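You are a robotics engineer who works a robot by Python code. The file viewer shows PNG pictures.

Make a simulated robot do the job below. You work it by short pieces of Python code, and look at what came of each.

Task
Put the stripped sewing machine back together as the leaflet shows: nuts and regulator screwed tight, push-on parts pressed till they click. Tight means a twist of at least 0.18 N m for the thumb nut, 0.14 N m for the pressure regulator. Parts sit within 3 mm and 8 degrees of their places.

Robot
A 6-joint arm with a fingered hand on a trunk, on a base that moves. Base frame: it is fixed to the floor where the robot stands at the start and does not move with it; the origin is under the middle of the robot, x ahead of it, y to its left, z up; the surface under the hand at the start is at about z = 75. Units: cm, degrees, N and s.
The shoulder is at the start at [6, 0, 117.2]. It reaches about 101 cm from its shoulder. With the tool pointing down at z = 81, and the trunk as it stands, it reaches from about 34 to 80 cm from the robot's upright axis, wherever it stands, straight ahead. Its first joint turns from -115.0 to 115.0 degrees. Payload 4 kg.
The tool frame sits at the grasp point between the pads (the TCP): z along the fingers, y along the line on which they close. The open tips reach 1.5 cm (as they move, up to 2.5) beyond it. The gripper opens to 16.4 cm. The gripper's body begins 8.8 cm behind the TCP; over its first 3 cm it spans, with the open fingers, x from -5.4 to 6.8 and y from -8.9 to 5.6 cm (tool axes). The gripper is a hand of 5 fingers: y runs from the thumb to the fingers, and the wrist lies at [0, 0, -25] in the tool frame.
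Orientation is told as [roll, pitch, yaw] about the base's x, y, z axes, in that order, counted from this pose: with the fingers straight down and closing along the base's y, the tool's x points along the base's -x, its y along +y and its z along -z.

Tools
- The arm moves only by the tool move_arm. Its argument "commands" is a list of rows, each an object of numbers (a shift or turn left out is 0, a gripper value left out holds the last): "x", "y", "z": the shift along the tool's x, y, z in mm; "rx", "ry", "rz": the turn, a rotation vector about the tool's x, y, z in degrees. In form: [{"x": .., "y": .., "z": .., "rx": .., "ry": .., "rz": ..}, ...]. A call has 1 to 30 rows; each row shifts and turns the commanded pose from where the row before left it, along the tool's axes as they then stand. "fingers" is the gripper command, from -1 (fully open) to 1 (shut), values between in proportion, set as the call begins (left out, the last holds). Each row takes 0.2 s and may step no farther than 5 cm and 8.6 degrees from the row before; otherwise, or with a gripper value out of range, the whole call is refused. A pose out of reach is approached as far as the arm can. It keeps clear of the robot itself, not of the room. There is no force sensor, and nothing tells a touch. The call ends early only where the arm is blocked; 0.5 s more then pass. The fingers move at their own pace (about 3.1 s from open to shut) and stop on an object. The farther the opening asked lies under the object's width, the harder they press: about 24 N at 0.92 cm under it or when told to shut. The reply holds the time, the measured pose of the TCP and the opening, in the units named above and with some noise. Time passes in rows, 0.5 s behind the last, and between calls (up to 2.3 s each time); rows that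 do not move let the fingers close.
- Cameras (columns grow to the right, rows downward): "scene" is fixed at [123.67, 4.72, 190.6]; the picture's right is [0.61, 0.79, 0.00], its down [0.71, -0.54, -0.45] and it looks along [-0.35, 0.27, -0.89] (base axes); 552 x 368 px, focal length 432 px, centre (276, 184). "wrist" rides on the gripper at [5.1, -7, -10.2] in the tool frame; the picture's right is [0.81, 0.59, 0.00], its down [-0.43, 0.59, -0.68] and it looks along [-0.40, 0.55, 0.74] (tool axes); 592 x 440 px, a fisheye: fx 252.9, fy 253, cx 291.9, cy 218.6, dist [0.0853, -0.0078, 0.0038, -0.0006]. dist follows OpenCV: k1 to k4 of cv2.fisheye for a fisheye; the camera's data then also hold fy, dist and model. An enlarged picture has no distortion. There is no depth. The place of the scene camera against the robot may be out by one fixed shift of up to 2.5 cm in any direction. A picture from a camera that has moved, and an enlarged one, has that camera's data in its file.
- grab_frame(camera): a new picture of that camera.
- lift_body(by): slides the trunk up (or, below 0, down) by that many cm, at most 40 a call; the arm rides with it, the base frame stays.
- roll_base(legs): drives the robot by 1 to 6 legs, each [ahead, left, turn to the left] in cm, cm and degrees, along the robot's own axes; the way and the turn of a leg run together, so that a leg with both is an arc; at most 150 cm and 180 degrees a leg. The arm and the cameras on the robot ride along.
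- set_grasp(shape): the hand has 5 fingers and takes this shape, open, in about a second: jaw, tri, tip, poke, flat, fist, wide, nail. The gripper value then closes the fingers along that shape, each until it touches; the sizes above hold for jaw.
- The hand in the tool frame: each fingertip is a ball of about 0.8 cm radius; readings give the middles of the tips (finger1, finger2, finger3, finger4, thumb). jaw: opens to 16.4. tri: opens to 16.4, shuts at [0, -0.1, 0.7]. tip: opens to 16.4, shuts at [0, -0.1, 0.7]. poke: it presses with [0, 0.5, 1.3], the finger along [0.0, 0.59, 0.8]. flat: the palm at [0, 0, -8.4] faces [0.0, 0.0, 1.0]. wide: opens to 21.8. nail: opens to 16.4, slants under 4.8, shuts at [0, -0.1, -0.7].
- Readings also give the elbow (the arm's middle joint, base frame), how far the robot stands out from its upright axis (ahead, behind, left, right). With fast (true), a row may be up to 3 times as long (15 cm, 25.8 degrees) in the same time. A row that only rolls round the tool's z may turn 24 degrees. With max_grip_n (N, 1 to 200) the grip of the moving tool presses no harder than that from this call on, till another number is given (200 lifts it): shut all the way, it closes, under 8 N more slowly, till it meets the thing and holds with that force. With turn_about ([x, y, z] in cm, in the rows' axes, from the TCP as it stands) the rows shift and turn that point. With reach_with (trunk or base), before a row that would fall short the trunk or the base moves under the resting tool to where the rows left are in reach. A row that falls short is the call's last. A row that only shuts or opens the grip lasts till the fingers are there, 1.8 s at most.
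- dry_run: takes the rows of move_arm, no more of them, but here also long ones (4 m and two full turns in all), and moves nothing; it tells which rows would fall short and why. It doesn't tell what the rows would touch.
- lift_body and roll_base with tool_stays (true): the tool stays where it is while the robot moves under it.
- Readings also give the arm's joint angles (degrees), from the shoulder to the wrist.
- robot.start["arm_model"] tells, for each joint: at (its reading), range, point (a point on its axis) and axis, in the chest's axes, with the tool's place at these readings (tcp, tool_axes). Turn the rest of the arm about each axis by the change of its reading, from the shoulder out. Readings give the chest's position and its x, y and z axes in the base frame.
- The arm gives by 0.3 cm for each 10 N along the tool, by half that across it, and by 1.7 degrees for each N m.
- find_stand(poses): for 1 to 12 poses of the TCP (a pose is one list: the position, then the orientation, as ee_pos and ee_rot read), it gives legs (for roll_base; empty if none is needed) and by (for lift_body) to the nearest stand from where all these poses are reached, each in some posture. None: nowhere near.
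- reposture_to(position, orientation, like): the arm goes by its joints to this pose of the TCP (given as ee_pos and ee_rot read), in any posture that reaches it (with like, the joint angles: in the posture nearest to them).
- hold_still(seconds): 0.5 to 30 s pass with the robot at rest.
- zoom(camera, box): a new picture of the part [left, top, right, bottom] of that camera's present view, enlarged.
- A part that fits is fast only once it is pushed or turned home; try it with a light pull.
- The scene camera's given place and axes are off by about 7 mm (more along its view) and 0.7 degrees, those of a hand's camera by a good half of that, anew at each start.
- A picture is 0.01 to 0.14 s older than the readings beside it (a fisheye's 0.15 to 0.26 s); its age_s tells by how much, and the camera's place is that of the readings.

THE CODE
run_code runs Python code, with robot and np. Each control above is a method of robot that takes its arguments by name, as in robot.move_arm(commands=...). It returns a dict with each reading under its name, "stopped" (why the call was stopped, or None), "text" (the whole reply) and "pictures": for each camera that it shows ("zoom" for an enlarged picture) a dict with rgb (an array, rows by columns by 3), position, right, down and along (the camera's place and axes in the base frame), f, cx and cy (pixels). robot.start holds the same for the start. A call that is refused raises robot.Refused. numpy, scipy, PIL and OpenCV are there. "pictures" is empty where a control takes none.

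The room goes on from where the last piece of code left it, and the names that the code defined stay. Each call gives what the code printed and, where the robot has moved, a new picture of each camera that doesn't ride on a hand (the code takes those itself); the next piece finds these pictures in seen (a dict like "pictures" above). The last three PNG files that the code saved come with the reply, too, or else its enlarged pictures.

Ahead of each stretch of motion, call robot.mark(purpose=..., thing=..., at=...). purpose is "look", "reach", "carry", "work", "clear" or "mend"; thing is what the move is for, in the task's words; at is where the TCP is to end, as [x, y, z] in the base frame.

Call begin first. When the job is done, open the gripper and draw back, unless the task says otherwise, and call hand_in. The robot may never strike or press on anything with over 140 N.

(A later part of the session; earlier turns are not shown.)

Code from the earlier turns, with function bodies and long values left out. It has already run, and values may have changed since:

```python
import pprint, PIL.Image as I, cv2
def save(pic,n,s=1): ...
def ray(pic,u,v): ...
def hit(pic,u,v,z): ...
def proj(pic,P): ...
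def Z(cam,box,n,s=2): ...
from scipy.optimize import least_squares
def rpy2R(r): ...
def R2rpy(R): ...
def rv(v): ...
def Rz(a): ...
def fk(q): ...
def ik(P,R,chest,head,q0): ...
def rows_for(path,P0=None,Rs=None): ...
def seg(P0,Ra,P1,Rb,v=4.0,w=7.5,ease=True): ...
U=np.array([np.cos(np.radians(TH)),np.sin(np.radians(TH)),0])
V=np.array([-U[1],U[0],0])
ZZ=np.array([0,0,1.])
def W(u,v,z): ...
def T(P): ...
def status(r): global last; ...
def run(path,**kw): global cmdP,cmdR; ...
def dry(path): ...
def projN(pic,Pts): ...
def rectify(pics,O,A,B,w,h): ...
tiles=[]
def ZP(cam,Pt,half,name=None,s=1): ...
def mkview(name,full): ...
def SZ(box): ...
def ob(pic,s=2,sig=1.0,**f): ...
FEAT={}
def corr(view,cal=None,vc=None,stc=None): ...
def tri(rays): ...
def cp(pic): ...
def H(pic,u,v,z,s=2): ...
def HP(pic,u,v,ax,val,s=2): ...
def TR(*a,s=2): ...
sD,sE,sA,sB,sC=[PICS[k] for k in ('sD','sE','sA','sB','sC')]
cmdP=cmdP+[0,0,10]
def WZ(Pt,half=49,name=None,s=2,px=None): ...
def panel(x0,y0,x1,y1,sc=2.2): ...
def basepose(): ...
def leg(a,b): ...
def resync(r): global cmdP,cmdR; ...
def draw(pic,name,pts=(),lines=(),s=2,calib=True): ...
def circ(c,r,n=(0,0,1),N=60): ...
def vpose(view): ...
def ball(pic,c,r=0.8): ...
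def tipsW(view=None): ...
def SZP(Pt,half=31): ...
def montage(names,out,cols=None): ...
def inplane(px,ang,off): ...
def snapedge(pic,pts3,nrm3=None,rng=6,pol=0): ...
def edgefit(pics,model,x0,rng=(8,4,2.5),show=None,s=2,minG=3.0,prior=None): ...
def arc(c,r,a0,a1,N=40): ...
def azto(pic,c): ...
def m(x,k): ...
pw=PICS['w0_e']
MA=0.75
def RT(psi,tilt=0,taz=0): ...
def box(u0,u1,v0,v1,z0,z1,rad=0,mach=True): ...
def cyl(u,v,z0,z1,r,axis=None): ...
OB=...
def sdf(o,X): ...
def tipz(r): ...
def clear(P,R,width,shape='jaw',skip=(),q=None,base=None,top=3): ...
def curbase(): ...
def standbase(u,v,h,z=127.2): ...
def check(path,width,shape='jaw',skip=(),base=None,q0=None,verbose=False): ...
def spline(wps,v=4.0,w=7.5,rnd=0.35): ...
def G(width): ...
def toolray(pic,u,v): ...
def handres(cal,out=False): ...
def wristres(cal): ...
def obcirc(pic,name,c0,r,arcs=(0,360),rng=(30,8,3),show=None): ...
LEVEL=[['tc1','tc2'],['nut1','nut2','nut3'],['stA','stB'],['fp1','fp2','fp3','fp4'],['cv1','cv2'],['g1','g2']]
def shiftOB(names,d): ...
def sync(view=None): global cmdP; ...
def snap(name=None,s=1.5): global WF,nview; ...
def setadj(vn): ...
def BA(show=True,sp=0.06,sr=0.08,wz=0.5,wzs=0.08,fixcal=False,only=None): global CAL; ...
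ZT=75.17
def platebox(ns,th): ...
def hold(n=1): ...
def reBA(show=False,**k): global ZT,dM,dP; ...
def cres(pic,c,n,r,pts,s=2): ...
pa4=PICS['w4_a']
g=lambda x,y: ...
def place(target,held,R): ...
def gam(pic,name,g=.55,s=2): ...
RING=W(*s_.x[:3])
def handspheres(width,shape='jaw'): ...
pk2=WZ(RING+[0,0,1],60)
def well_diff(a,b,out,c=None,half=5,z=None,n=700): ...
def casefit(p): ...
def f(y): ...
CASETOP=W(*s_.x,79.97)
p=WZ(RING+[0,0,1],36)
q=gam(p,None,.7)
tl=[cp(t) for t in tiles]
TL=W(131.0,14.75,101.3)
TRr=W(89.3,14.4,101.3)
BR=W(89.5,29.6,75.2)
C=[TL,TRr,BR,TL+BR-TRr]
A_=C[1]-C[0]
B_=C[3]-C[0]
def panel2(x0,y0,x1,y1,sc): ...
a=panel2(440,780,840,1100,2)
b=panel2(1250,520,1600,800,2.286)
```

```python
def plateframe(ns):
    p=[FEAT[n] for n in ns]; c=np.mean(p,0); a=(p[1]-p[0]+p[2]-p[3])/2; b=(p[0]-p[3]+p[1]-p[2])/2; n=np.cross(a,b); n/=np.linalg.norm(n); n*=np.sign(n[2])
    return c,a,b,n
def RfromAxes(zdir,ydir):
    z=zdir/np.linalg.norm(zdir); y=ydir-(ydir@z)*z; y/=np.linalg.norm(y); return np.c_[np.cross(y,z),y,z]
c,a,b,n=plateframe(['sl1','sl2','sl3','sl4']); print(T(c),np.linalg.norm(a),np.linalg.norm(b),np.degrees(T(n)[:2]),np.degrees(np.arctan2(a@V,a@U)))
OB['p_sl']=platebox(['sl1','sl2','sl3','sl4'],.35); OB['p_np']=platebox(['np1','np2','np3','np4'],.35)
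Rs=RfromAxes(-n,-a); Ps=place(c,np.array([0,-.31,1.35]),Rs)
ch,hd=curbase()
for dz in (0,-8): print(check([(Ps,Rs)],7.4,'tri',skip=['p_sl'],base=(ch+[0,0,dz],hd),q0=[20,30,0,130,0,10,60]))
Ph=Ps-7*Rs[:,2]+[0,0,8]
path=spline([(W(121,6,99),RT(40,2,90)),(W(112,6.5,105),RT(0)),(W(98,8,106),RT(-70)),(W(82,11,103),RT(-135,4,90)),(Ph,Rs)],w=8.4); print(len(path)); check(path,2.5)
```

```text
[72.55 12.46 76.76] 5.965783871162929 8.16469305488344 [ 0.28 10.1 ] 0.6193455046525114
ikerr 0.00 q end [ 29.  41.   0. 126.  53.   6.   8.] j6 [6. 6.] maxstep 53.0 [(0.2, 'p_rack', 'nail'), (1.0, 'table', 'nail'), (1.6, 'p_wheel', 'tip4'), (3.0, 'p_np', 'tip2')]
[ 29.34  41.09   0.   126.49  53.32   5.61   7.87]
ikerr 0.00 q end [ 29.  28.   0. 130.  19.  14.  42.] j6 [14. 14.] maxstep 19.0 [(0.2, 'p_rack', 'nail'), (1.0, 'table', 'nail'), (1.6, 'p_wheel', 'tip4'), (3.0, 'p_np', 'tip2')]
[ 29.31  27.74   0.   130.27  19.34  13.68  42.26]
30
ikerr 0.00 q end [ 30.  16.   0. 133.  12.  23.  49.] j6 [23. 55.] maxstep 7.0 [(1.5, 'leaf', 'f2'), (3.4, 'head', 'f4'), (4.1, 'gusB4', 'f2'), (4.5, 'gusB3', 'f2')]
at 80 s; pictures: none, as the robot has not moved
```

```python
robot.mark(purpose='reach',thing='slide plate',at=list(map(float,Ps)))
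path=spline([(W(121,5.4,99),RT(45,2,90)),(W(112,6.0,105.5),RT(0)),(W(98,8,106),RT(-70)),(W(82,11,103),RT(-135,4,90)),(Ph,Rs)],w=8.5); print(len(path)); check(path,2.5)
r=run(path); r=robot.set_grasp(shape='tri'); print(r['fingertips'])
r=robot.lift_body(by=-8); cmdP=cmdP-[0,0,8]; status(r)
w=snap('a.png',1.5); p=WZ(c,75); draw(p,'b.png',list(FEAT),s=2)
```

```text
30
ikerr 0.00 q end [ 30.  16.   0. 133.  12.  23.  49.] j6 [23. 55.] maxstep 7.0 [(1.9, 'leaf', 'f2'), (3.0, 'head', 'f4'), (4.2, 'gusB4', 'f2'), (4.5, 'gusB3', 'f2')]
t 86.3 stop None T [72.19 14.24 93.21] err(uvz) [-0.09  0.32  0.23] rot [0.3, 10.2, 112.4] rerr [-0.01 -0.11  0.13] w 2.45 q [30.7, 15.1, 0.0, 133.7, 12.9, 22.8, 47.7]
[[10.56, -3.48, -0.56], [5.14, 6.98, 0.82], [-5.28, 7.12, 0.73], [-10.58, -3.51, -0.56], [0.0, -8.87, 0.67]]
t 88.8 stop None T [72.15 14.07 85.21] err(uvz) [-0.14  0.15  0.23] rot [0.4, 10.2, 112.6] rerr [-0.05 -0.02  0.31] w 16.33 q [30.7, 14.9, 0.0, 133.6, 12.6, 22.9, 48.0]
at 89 s; pictures: scene, a.png, b.png
```

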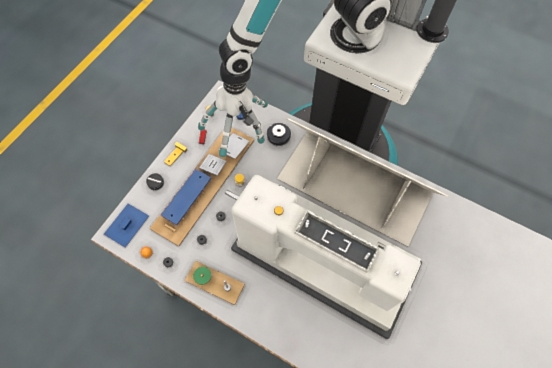

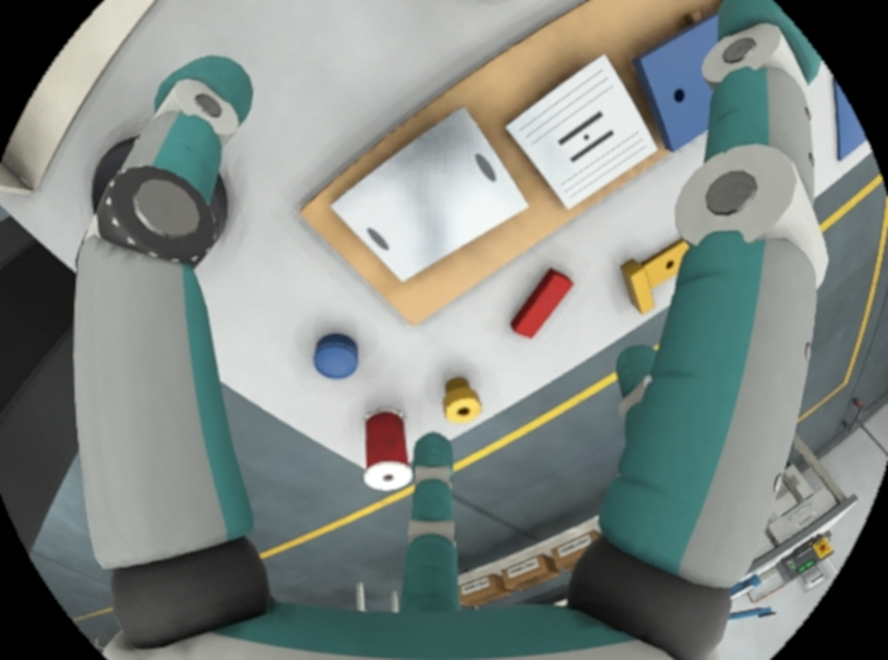

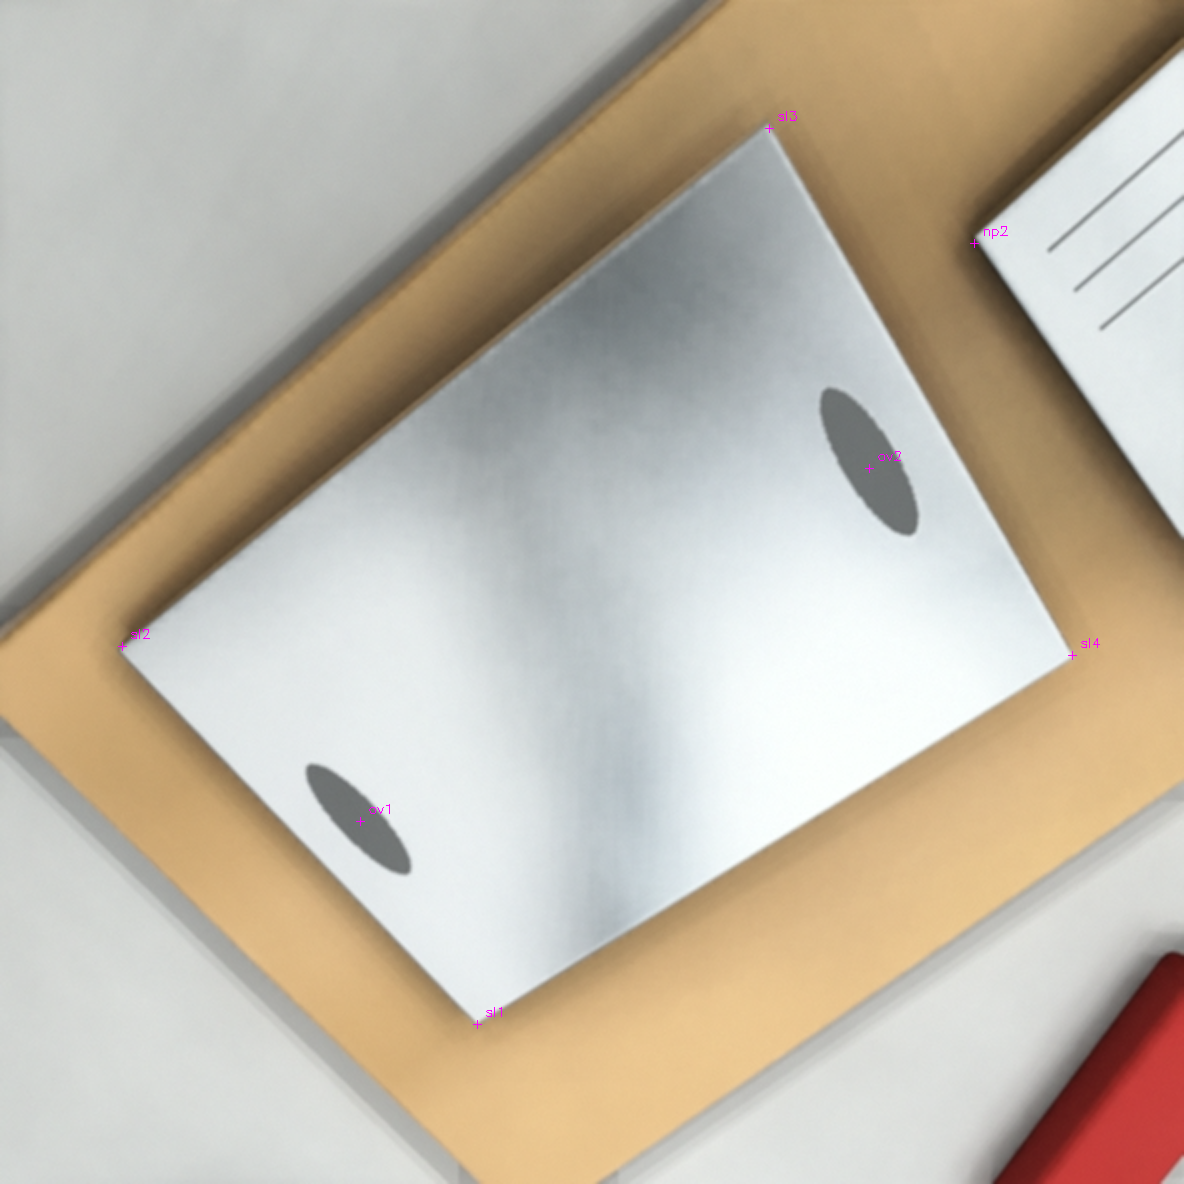

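```python
ob(p,sl1=(478,1024),sl2=(121,650),sl3=(769,126),sl4=(1075,656),ov1=(358,819),ov2=(869,461))
pn2=WZ(FEAT['nh'],62); draw(pn2,'a.png',list(FEAT),s=1.5)
pr=WZ(W(61,9,76),60); draw(pr,'b.png',list(FEAT),s=1.5)
pq=WZ(W(61.5,22.5,77.5),62); draw(pq,'c.png',list(FEAT),s=1.5)
```

```text
at 89 s; pictures: a.png, b.png, c.png
```

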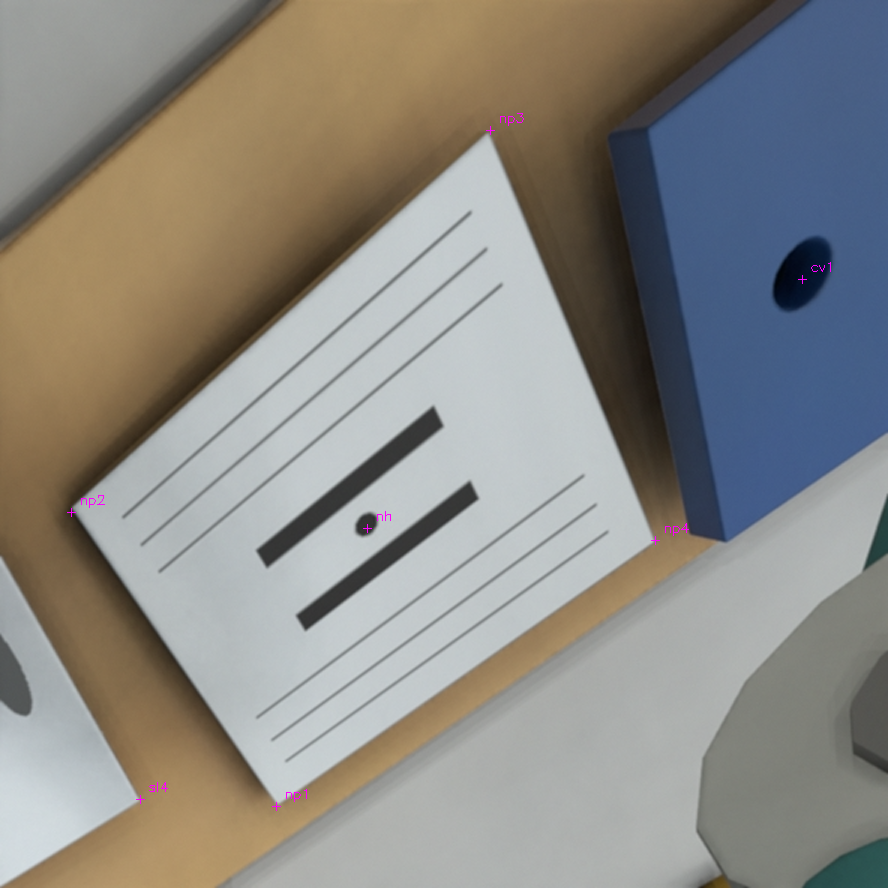

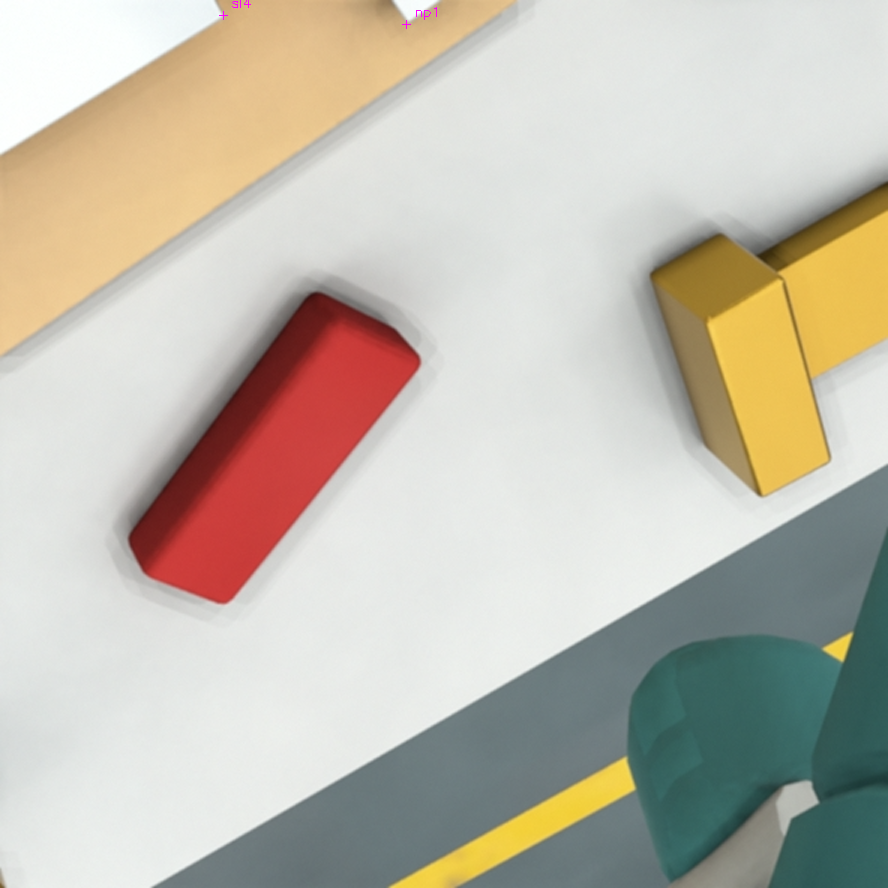

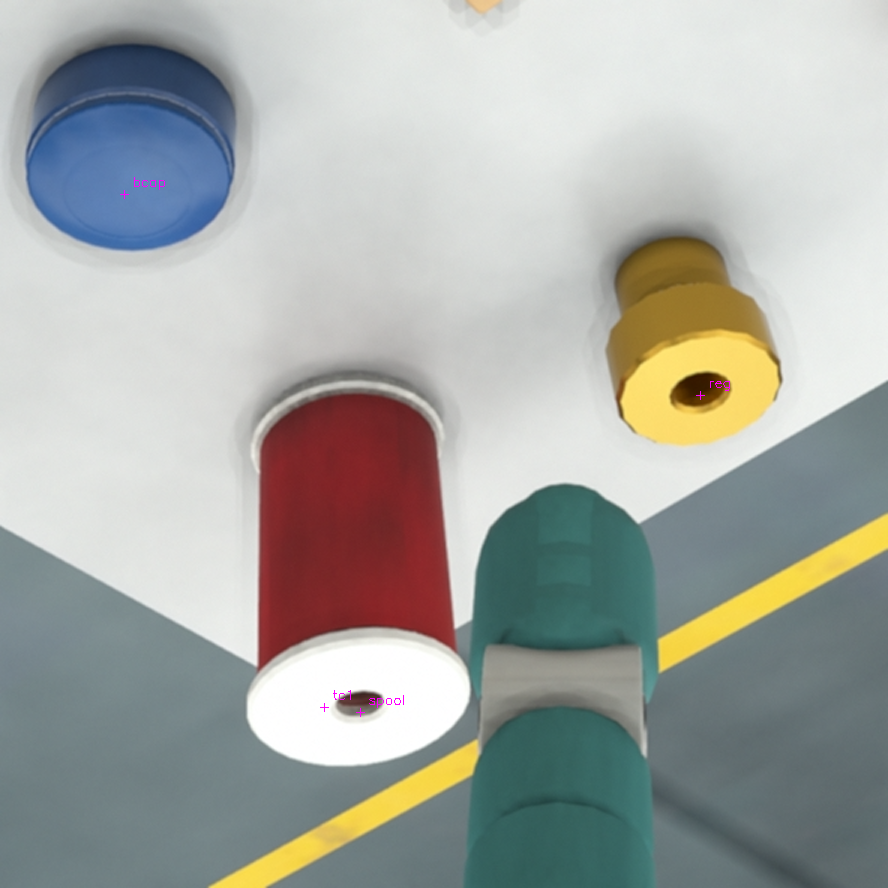

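```python
ob(pn2,s=1.5,np1=(277,804),np2=(71,510),np3=(490,131),np4=(656,541),nh=(366,524),cv1=(802,273),cvA=(648,128),cvB=(726,541),sl4=(140,799))
ob(pq,s=1.5,reg=(700,392),spool=(360,706)); ob(pr,s=1.5,gf1=(709,320),gf2=(783,279),gf3=(831,461),gf4=(761,495))
ob(sB,cvA=(728,381),cvB=(604,314),gf1=(539,143),gf2=(521,166),gf3=(436,117),gf4=(455,94))
reBA(['sl1','sl2','sl3','sl4','cvA','cvB','gf1','gf2','gf3','gf4']); sync()
c,a,b,n=plateframe(['sl1','sl2','sl3','sl4']); print(T(c),np.linalg.norm(a),np.linalg.norm(b),np.degrees(T(n)[:2]))
Rs=RfromAxes(-n,-a); Ps=place(c,np.array([0,-.31,1.33]),Rs)
path=spline([(Ps-1.6*Rs[:,2],Rs)],v=.8); check(path,np.maximum(7.6,16.3-1.06*np.arange(1,len(path)+1)),'tri',skip=['p_sl'])
r=run(path,fingers=G(7.6)); print(r['fingertips'])
w=snap(); p=WZ(c,95); draw(p,'a.png',list(FEAT),s=1.5)
```

```text
cost 53.9 cal [ 0.01  0.39  0.98  0.07  0.06  0.03  0.57  1.27 -0.35 -0.11 -0.67 -0.42] sd wt [0.03 0.03 0.07] last view [-0.01 -0.    0.01  0.01  0.   -0.01]
cvA [72.9  -0.42 77.26] w28:0.0 s:0.1
cvB [67.36 -0.44 77.25] w28:0.1 s:0.4
gf1 [60.71  4.55 76.65] w28:0.1 s:0.4
gf2 [60.62  3.45 76.61] w28:0.2 s:1.2
gf3 [56.52  3.59 76.43] w28:0.1 s:0.7
gf4 [56.63  4.71 76.43] w28:0.0 s:0.4
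sl1 [69.52 16.45 76.08] s:0.5 w0:0.7 w1:0.1 w4:0.4 w6:0.2 w28:0.1
sl2 [75.49 16.52 76.03] s:0.7 w0:1.1 w1:0.2 w4:0.5 w28:0.1
sl3 [75.57  8.48 77.49] s:0.3 w0:0.4 w3:0.2 w28:0.0
sl4 [69.61  8.39 77.51] s:0.4 w0:0.2 w3:0.2 w28:0.2 w28:0.1
sync [-0.17  0.17  0.24]
[72.55 12.46 76.78] 5.965214013887964 8.179004605695656 [ 0.26 10.14]
ikerr 0.00 q end [ 29.  25.   0. 131.  17.  16.  45.] j6 [16. 22.] maxstep 1.0 [(1.8, 'p_rack', 'nail'), (2.2, 'p_wheel', 'tip4'), (2.6, 'table', 'nail'), (3.4, 'p_hub', 'tip4')]
t 91.0 stop None T [72.18 12.81 79.72] err(uvz) [-0.07 -0.17  0.06] rot [0.3, 10.2, 112.6] rerr [ 0.03 -0.1   0.21] w 7.42 q [29.6, 24.7, 0.0, 131.3, 17.7, 15.6, 43.5]
[[11.18, -3.6, -0.98], [2.53, 3.45, 0.64], [-2.63, 3.51, 0.54], [-11.07, -3.69, -0.83], [-0.03, -4.51, 0.57]]
at 91 s; pictures: scene, a.png
```

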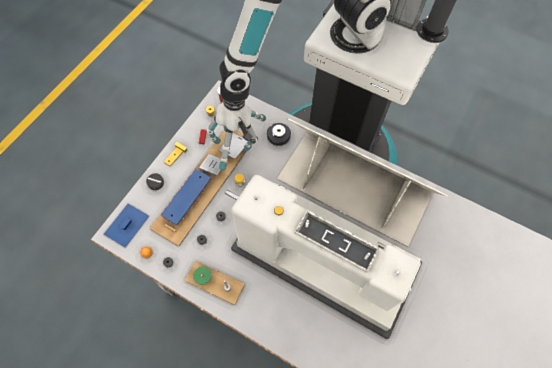

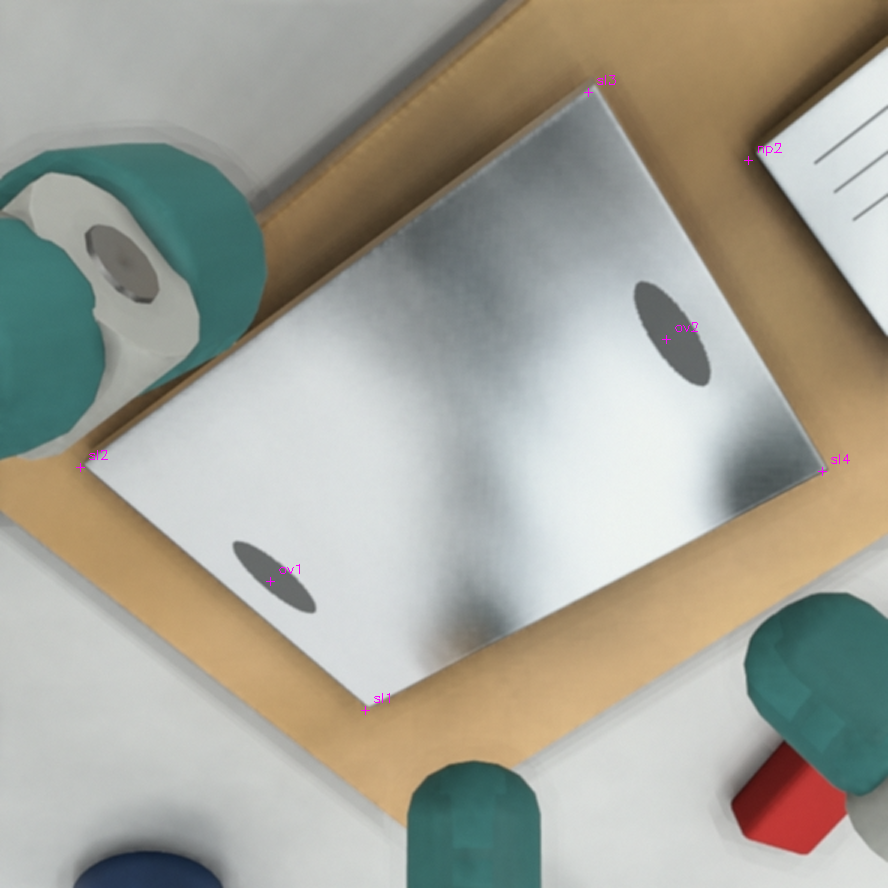

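```python
ob(p,s=1.5,sl1=(369,707),sl2=(83,464),sl3=(595,86),sl4=(828,469),ov1=(275,577),ov2=(672,333),np2=(756,151)); reBA(); sync()
c,a,b,n=plateframe(['sl1','sl2','sl3','sl4']); Ps=place(c,np.array([0,-.31,1.25]),Rs)
r=run(spline([(Ps,Rs)],v=.8)); r=run(hold(),fingers=1,max_grip_n=10); print(r['fingertips'])
robot.mark(purpose='carry',thing='slide plate',at=list(map(float,W(127.2,2,82.3))))
r=run(spline([(cmdP+[0,0,1.2],Rs)],v=.6)); print(r['fingertips'])
w=snap(); p=WZ(None,100,px=(289,200)); draw(p,'a.png',['sl1','sl2','sl3','sl4'],s=2)
```

```text
cost 56.2 cal [ 0.    0.4   0.97  0.08  0.05  0.02  0.58  1.29 -0.32 -0.12 -0.67 -0.41] sd wt [0.03 0.03 0.07] last view [-0.03  0.05 -0.01  0.02  0.02 -0.01]
sync [-0.02 -0.12 -0.03]
t 92.1 stop None T [72.23 12.71 77.99] err(uvz) [-0.02  0.05 -0.05] rot [0.3, 10.2, 112.6] rerr [ 0.03 -0.1   0.21] w 7.74 q [29.4, 27.6, 0.0, 130.5, 20.3, 13.6, 41.0]
t 93.6 stop None T [72.18 12.66 78.22] err(uvz) [-0.07 -0.    0.18] rot [0.3, 10.2, 112.6] rerr [ 0.03 -0.1   0.21] w 5.81 q [29.5, 27.4, 0.0, 130.6, 20.2, 13.7, 41.0]
[[10.72, -3.5, -0.63], [2.11, 3.05, 0.56], [-2.18, 2.82, 0.64], [-10.68, -3.49, -0.54], [0.04, -3.42, 0.54]]
t 94.8 stop None T [72.12 12.75 79.3 ] err(uvz) [-0.13  0.09  0.06] rot [0.3, 10.2, 112.6] rerr [ 0.03 -0.1   0.21] w 5.62 q [29.5, 25.4, 0.0, 131.0, 18.1, 15.2, 43.2]
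[[9.02, -2.91, 0.51], [1.95, 2.8, 0.63], [-1.92, 2.84, 0.57], [-8.88, -2.84, 0.46], [-0.01, -3.35, 0.54]]
at 95 s; pictures: scene, a.png
```

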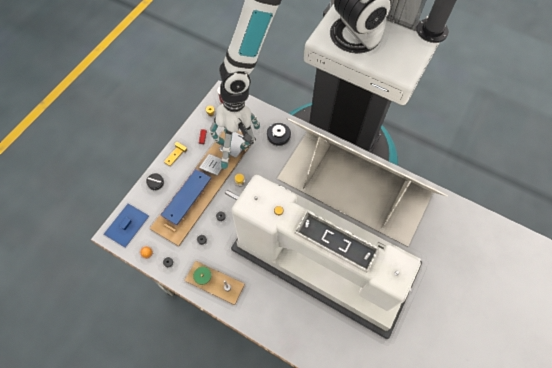

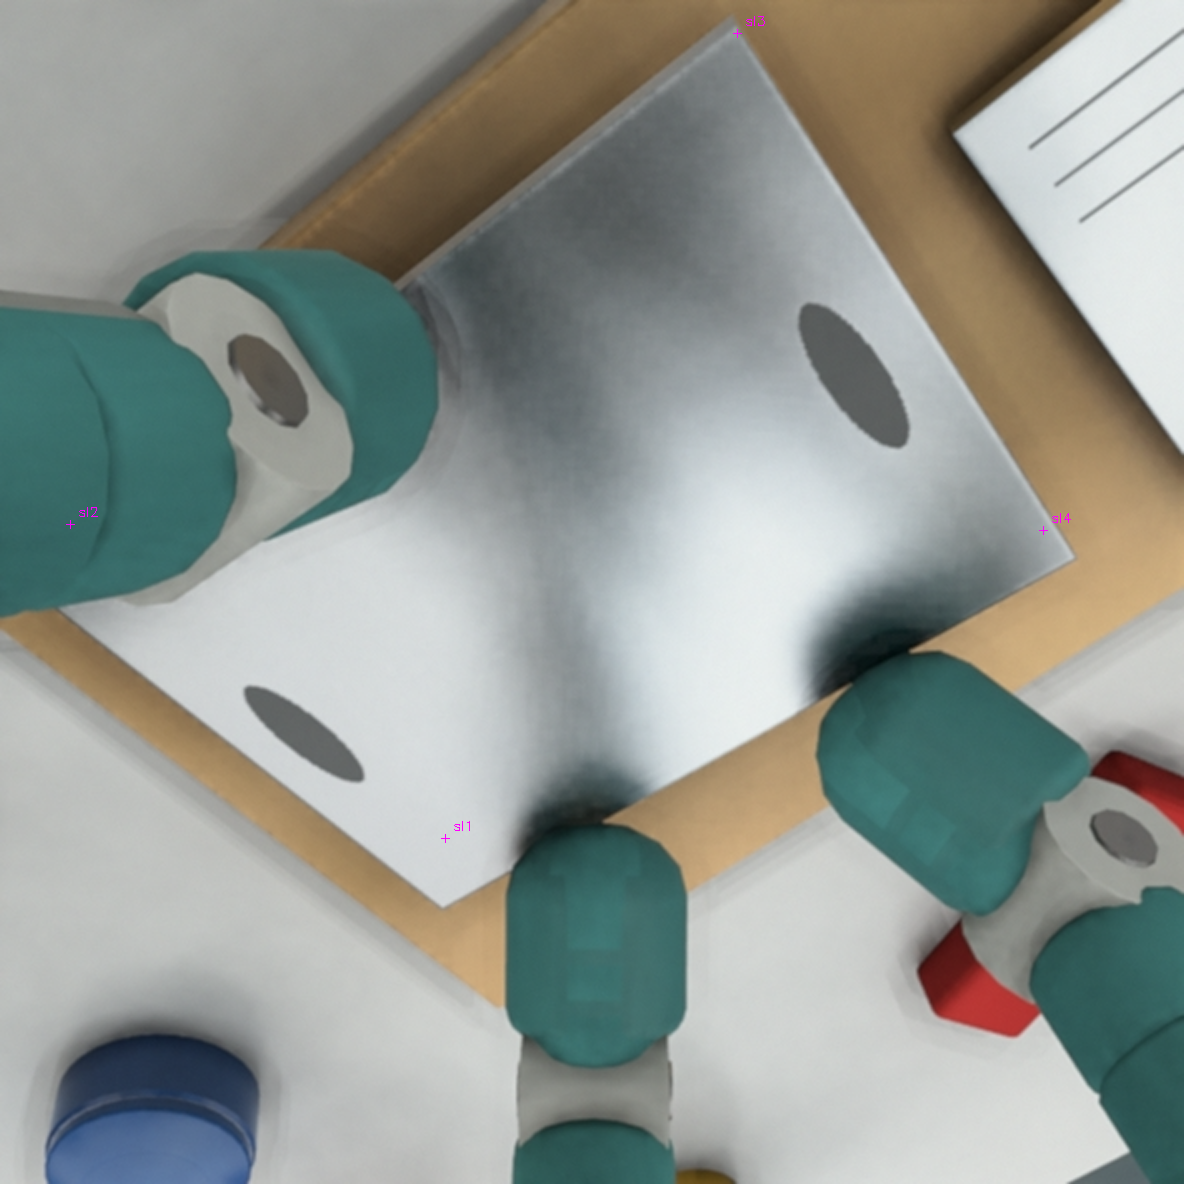

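```python
def localpts(ns,c,ex,n):
    ex=ex/np.linalg.norm(ex); M=np.c_[ex,np.cross(n,ex),n]; return {k:M.T@(FEAT[k]-c) for k in ns},M
SLM,M0=localpts(['sl1','sl2','sl3','sl4','ov1','ov2'],c,b,n); print(SLM)
def pnp(pic,model,obs,c0,M0,s=2,prior=None):
    p=cp(pic)
    def f(x):
        M=rv(x[3:])@M0; r=np.concatenate([(proj(p,c0+x[:3]+M@model[k])*s-np.array(v)) for k,v in obs.items()])
        return r if prior is None else np.r_[r,prior(c0+x[:3],M)]
    s_=least_squares(f,np.zeros(6)); print('pnp rms px',np.sqrt(np.mean(s_.fun**2)).round(2)); return c0+s_.x[:3],rv(s_.x[3:])@M0
def intool(pic,c,M):
    Pt,Rt=vpose(pic['view']); return Rt.T@(c-Pt),Rt.T@M
cc,MM=pnp(p,SLM,dict(sl1=(443,908),sl3=(737,27),sl4=(1076,558),ov1=(304,733),ov2=(853,375)),c+[0,0,1.2],M0)
hc,hM=intool(p,cc,MM); print(hc,'\n',hM)
x=edgefit([p],lambda x,k:[np.linspace(cc+MM@(SLM['sl3']-[0,0,x[0]]),cc+MM@(SLM['sl3']*.6+SLM['sl2']*.4-[0,0,x[0]]),20)],[.4],rng=(3,2),show='a.png')
```

```text
{'sl1': array([ 4.08,  2.99, -0.  ]), 'sl2': array([ 4.09, -2.99,  0.  ]), 'sl3': array([-4.08, -2.97, -0.  ]), 'sl4': array([-4.1 ,  2.97,  0.  ]), 'ov1': array([ 3.35, -0.03,  0.06]), 'ov2': array([-3.35, -0.02,  0.01])}
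pnp rms px 0.34
[ 0.06 -0.59  1.4 ] 
 [[-1.    0.02  0.04]
 [ 0.01  1.   -0.02]
 [-0.04 -0.02 -1.  ]]
fit [0.37] n 20 inl 20 med 0.16
at 95 s; pictures: a.png
```

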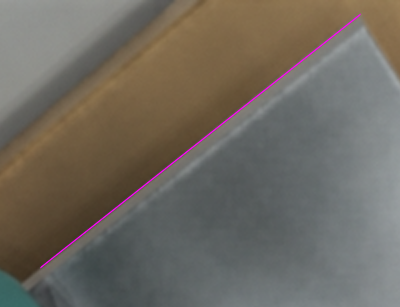

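```python
OB.pop('p_sl'); sync()
Rw=RT(-90+MA,4,90); WC=W(127.2,2.05,81.0)
path=spline([(W(73,12,86),RT(-172,8,90)),(W(79,6,96.5),RT(-110,2,90)),(W(90,5.3,97.5),RT(-90)),(W(120,5.0,97.5),RT(-90,1,90)),(W(127.2,4.6,94),RT(-90,2,90)),(WC+W(0,1.6,6.5),Rw)],w=8.4); print(len(path))
check(path,5.8,'tri',verbose=False)
r=run(path); print(r['fingertips'])
w=snap('a.png',1.5); p=WZ(WC+[0,0,2],100); draw(p,'b.png',list(FEAT),s=2)
```

```text
sync [-0.06  0.11  0.04]
24
ikerr 0.00 q end [-38.  38.   0.  91.  -3.  48.  40.] j6 [19. 58.] maxstep 7.0 [(0.6, 'leaf', 'cam'), (1.1, 'head', 'f2'), (2.1, 'pillar', 'f3'), (3.1, 'arm', 'f3')]
t 100.0 stop None T [127.33   3.69  87.5 ] err(uvz) [0.13 0.04 0.  ] rot [3.9, 0.1, -157.5] rerr [ 0.15 -0.1   0.15] w 5.61 q [-37.7, 37.1, 0.0, 92.1, -3.0, 47.7, 39.6]
[[9.02, -2.91, 0.51], [1.76, 2.69, 0.5], [-1.96, 2.82, 0.5], [-8.88, -2.84, 0.46], [-0.01, -3.35, 0.54]]
at 100 s; pictures: scene, a.png, b.png
```

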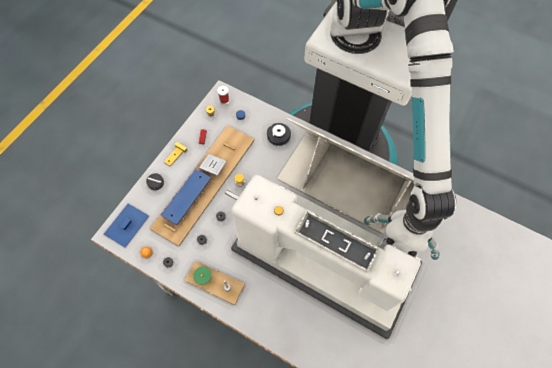

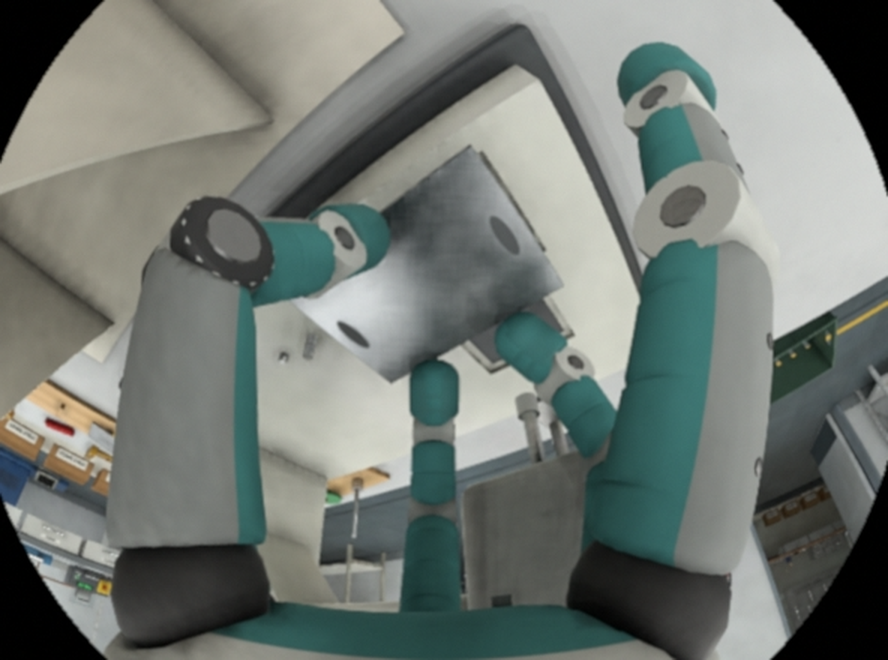

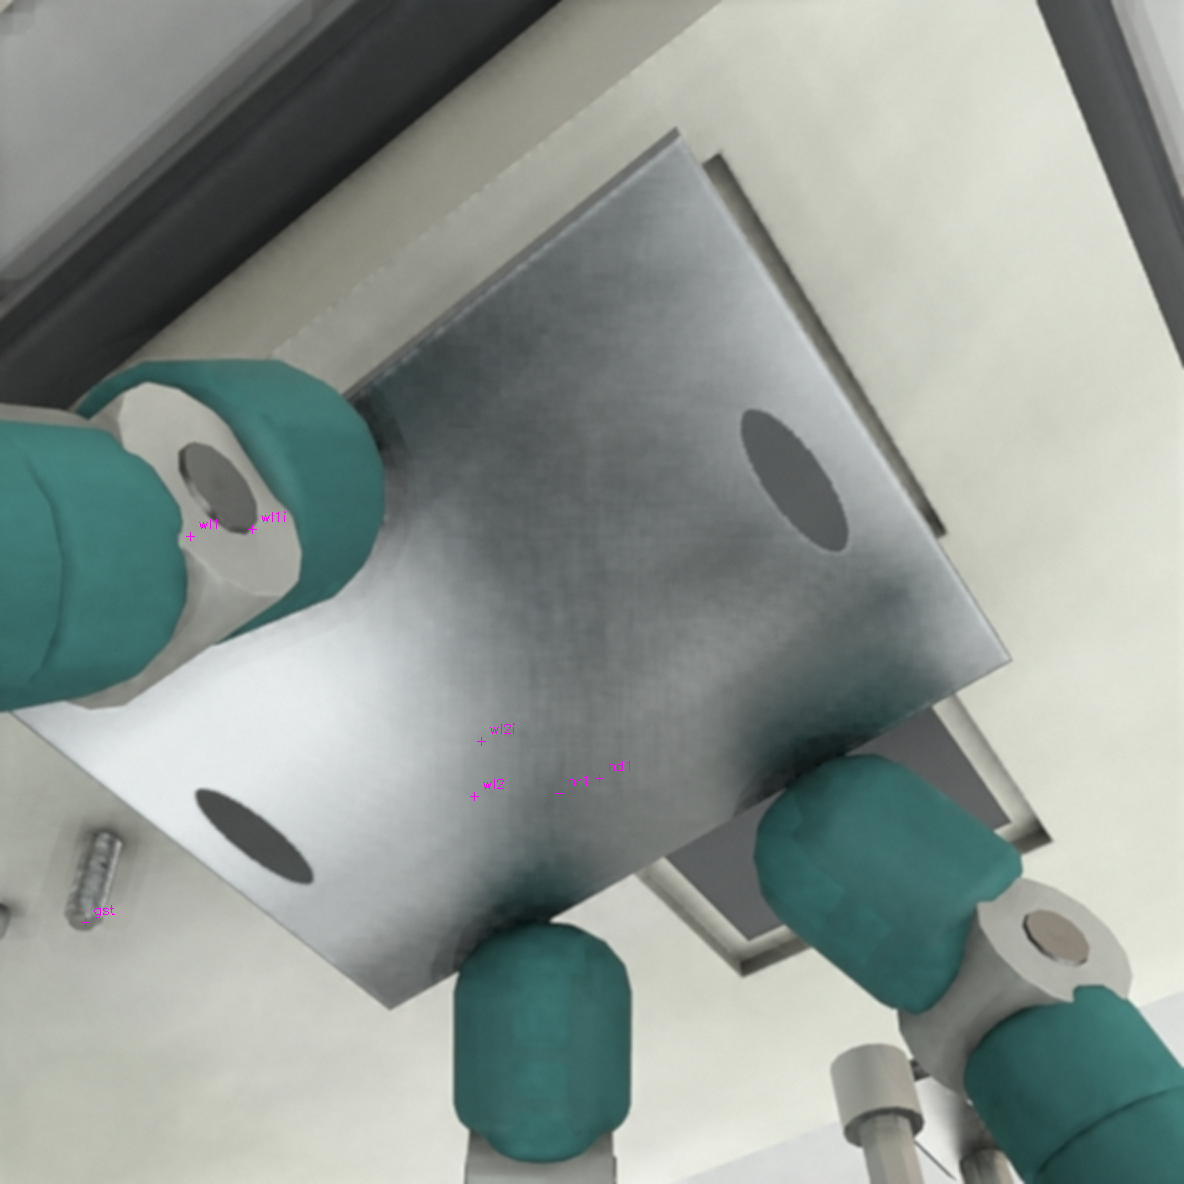

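```python
p31=p; draw(pk2,'a.png',list(FEAT),s=1.5)
pbedc=WZ(W(134,6,80),60); draw(pbedc,'b.png',s=1)
```

```text
at 100 s; pictures: a.png, b.png
```

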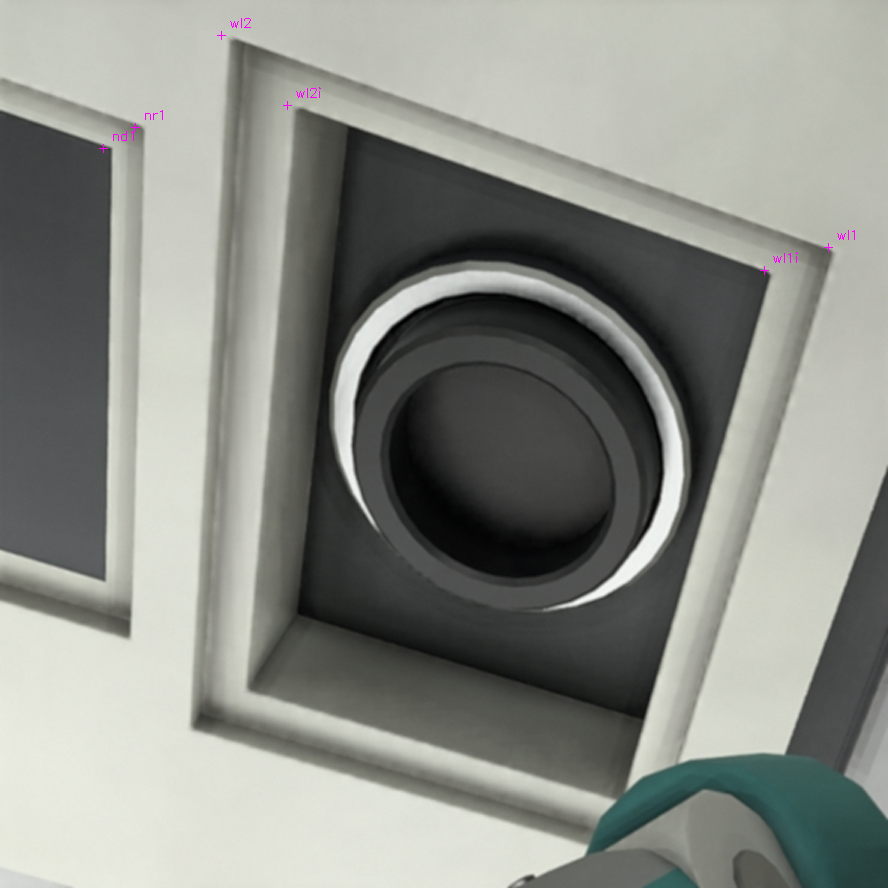

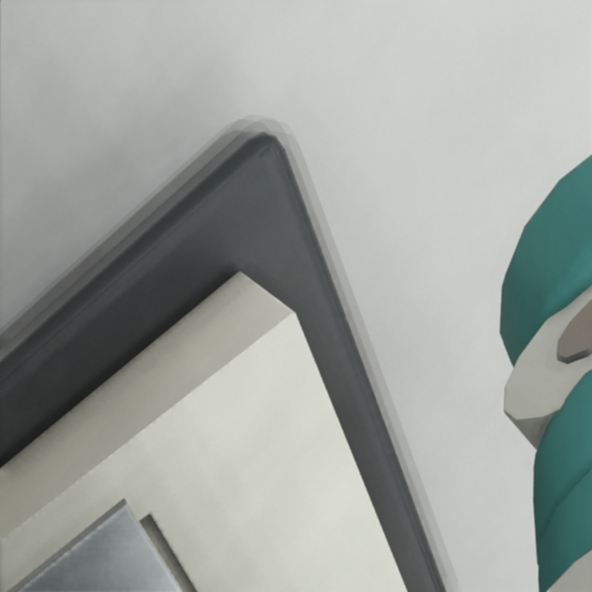

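```python
ob(pk2,s=1.5,wl2=(229,37),wl1=(834,250),wl1i=(771,273),wl2i=(296,107),nr1=(145,127),nd1=(112,147),wl3=(189,729),nr4=(131,639),nd4=(106,582),wl3i=(248,689))
ob(p31,wl4=(721,151),wl3=(948,534),nr2=(742,977),nr3=(1054,840),nd2=(749,940),nd3=(1012,822),gst=(85,919))
ob(pw,s=1,sig=1.5,wl4=(102+662/5,355+933/5))
LEVEL[-1]=['wl1','wl2','wl3','wl4','nr1','nr2','nr3','nr4']
reBA(['wl1','wl2','wl3','wl4','nr1','nr2','nr3','gst']); sync()
zb=FEAT['wl1'][2]; print('nr4',H(pk2,131,639,zb,1.5))
Pt,Rt=vpose(WF['view'])
cc,MM=pnp(p31,SLM,dict(sl1=(390,1009),sl3=(681,137),sl4=(1012,659),ov1=(255,836),ov2=(795,480)),Pt+Rt@hc,Rt@hM); hc,hM=intool(p31,cc,MM); print(hc,T(cc),np.degrees(T(MM[:,2])[:2]),np.degrees(np.arctan2(-MM[:,0]@V,-MM[:,0]@U)))
w1_,w2_,w3_,w4_=[FEAT['wl%d'%i] for i in (1,2,3,4)]; print('size',np.linalg.norm(w3_-w2_),np.linalg.norm(w4_-w1_),np.linalg.norm(w1_-w2_),np.linalg.norm(w4_-w3_))
ang=lambda d: np.degrees(np.arctan2(d@V,d@U))
print('angles',ang(w3_-w2_),ang(w4_-w1_),ang(w1_-FEAT['nr2']-0)-90,ang(w1_-w2_)-90,ang(FEAT['nr1']-FEAT['nr2'])-90,ang(FEAT['nr3']-FEAT['nr2']),ang(FEAT['stR']-FEAT['spst']))
```

```text
cost 59.4 cal [ 0.01  0.4   0.97  0.07  0.04  0.01  0.56  1.34 -0.38 -0.12 -0.67 -0.39] sd wt [0.02 0.03 0.07] last view [ 0.02  0.    0.03 -0.01 -0.    0.02]
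gst [117.69   1.8   82.72] w0:0.4 w3:0.7 w10:0.0 w31:0.2
nr1 [124.17  -1.78  81.1 ] w10:0.0 w15:0.1 w24:0.0 w25:0.1 w27:0.1 w18:0.2
nr2 [124.23  -7.88  81.11] w10:0.1 w31:0.1
nr3 [130.34  -7.85  81.09] w10:0.0 w31:0.0
wl1 [123.     5.11  81.07] s:0.1 w10:0.1 w15:0.1 w24:0.2 w27:0.2 w18:0.1
wl2 [123.05  -1.    81.12] w14:0.1 w15:0.1 w24:0.2 w25:0.1 w27:0.0 w18:0.1
wl3 [131.34  -0.91  81.12] w18:0.0 w31:0.0
wl4 [131.29   5.2   81.08] w31:0.0 w0:0.0
sync [ 0.14 -0.01 -0.01]
nr4 [130.28  -1.7   81.07]
pnp rms px 0.22
[ 0.08 -0.57  1.37] [127.42   4.11  86.09] [2.93 5.31] 1.4408149375672998
size 8.284948400156967 8.287266103128756 6.109453297629029 6.113044122413653
angles 0.648133847430059 0.6735650911698993 5.403622849842691 0.4671010550084276 0.5482322644580222 0.305644365547136 0.42768623937473194
at 100 s; pictures: none, as the robot has not moved
```

```python
_hs2=handspheres
def handspheres(width,shape='jaw'):
    Sp,lab=_hs2(width,shape); Sp=Sp.copy()
    for i,l in enumerate(lab):
        if l=='palm' and Sp[i,2]>-11: Sp[i,:2]*=3.7/3.5
    return Sp,lab
MA=0.55; UM=Rz(MA)@U; VM=Rz(MA)@V
OB['head']=box(123.2,131.7,-13.3,-2.95,90,103,.8)
def toolfor(cW,MW,hc,hM):
    R=MW@hM.T; return cW-R@hc,R
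fe=(w1_+w4_)/2; feL=np.array([0,-2.98,-.4])
def slpose(back,dz,tilt=8.6,du=0):
    M=rv(-UM*tilt)@np.c_[-UM,-VM,ZZ]; return toolfor(fe-back*VM+du*UM+[0,0,dz]-M@feL,M,hc,hM)
print(T(cc+MM@feL)); A1=slpose(-.6,2.0); A2=slpose(.15,.35); print(np.degrees(T(-A2[1][:,2])[:2]))
path=spline([A1,A2],v=1.5); check(path+[slpose(.15,-.15)],5.6,'tri',skip=['bed'])
r=run(path); print(r['fingertips'])
w=snap(); p=WZ(WC+[0,0,0],110); draw(p,'a.png',list(FEAT),s=2)
```

```text
[127.31   7.04  85.42]
[-3.18  7.23]
ikerr 0.00 q end [-36.  41.   0.  93.  -3.  38.  39.] j6 [38. 45.] maxstep 5.0 [(0.0, 'head', 'f2'), (1.6, 'foot', 'f2'), (2.2, 'leaf', 'cam'), (2.9, 'arm', 'palm')]
t 101.3 stop None T [126.9    1.84  83.57] err(uvz) [-0.12  0.11 -0.12] rot [7.5, 3.1, -157.9] rerr [-0.25 -0.01  0.29] w 5.62 q [-36.3, 40.0, 0.0, 94.1, -3.1, 37.9, 39.2]
[[9.02, -2.91, 0.51], [1.91, 2.72, 0.5], [-1.89, 2.72, 0.51], [-8.88, -2.84, 0.46], [0.01, -3.49, 0.57]]
at 101 s; pictures: scene, a.png
```

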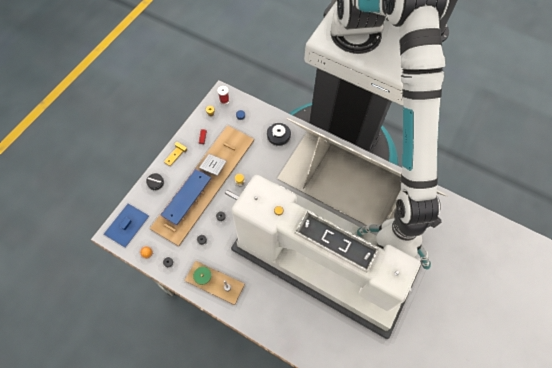

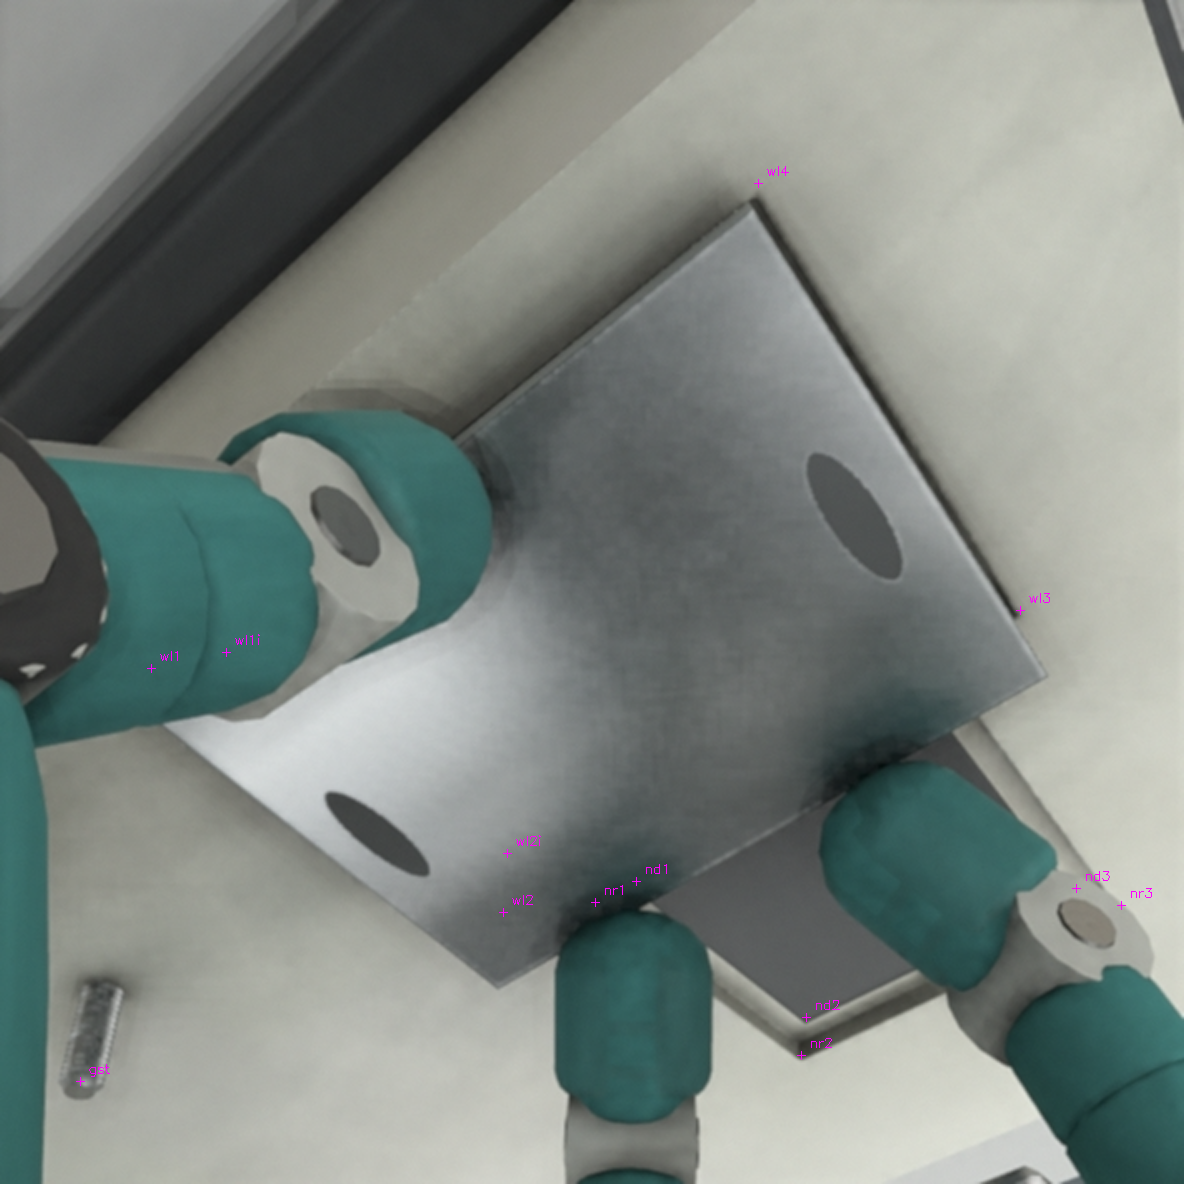

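```python
ob(p,wl3=(1019,617),nr2=(801,1059),nd2=(805,1022),gst=(80,1090)); ob(p,sig=2,wl4=(755,197)); reBA(['wl3','wl4']); sync()
Pt,Rt=vpose(WF['view'])
cc,MM=pnp(p,SLM,dict(sl1=(499,989),sl3=(753,207),sl4=(1048,677),ov1=(377,833),ov2=(855,516)),Pt+Rt@hc,Rt@hM); hc2,hM2=intool(p,cc,MM); print(hc,hc2,np.degrees(T(MM[:,2])[:2]),ang(-MM[:,0]))
w1_,w2_,w3_,w4_=[FEAT['wl%d'%i] for i in (1,2,3,4)]; fe=(w1_+w4_)/2
print('front edge - wall',T(cc+MM@feL-fe),'corners',T(cc+MM@[4.085,-2.98,-.4]-w1_),T(cc+MM@[-4.085,-2.98,-.4]-w4_))
pz=WZ(w4_,25); draw(pz,'a.png',['wl4'],s=1.2)
```

```text
cost 60.4 cal [ 0.01  0.39  0.97  0.06  0.03  0.01  0.55  1.35 -0.39 -0.12 -0.67 -0.39] sd wt [0.02 0.03 0.07] last view [ 0.02  0.04 -0.03  0.02 -0.02 -0.01]
wl3 [131.32  -0.91  81.15] w18:0.0 w31:0.1 w32:0.0
wl4 [131.26   5.2   81.11] w31:0.1 w0:0.0 w32:0.1
sync [-0.04  0.12 -0.17]
pnp rms px 1.04
[ 0.08 -0.57  1.37] [ 0.12 -0.65  1.38] [0.08 9.89] 0.862113166134145
front edge - wall [-0.01  0.03  0.07] corners [0.04 0.01 0.1 ] [-0.06  0.04  0.04]
at 101 s; pictures: a.png
```

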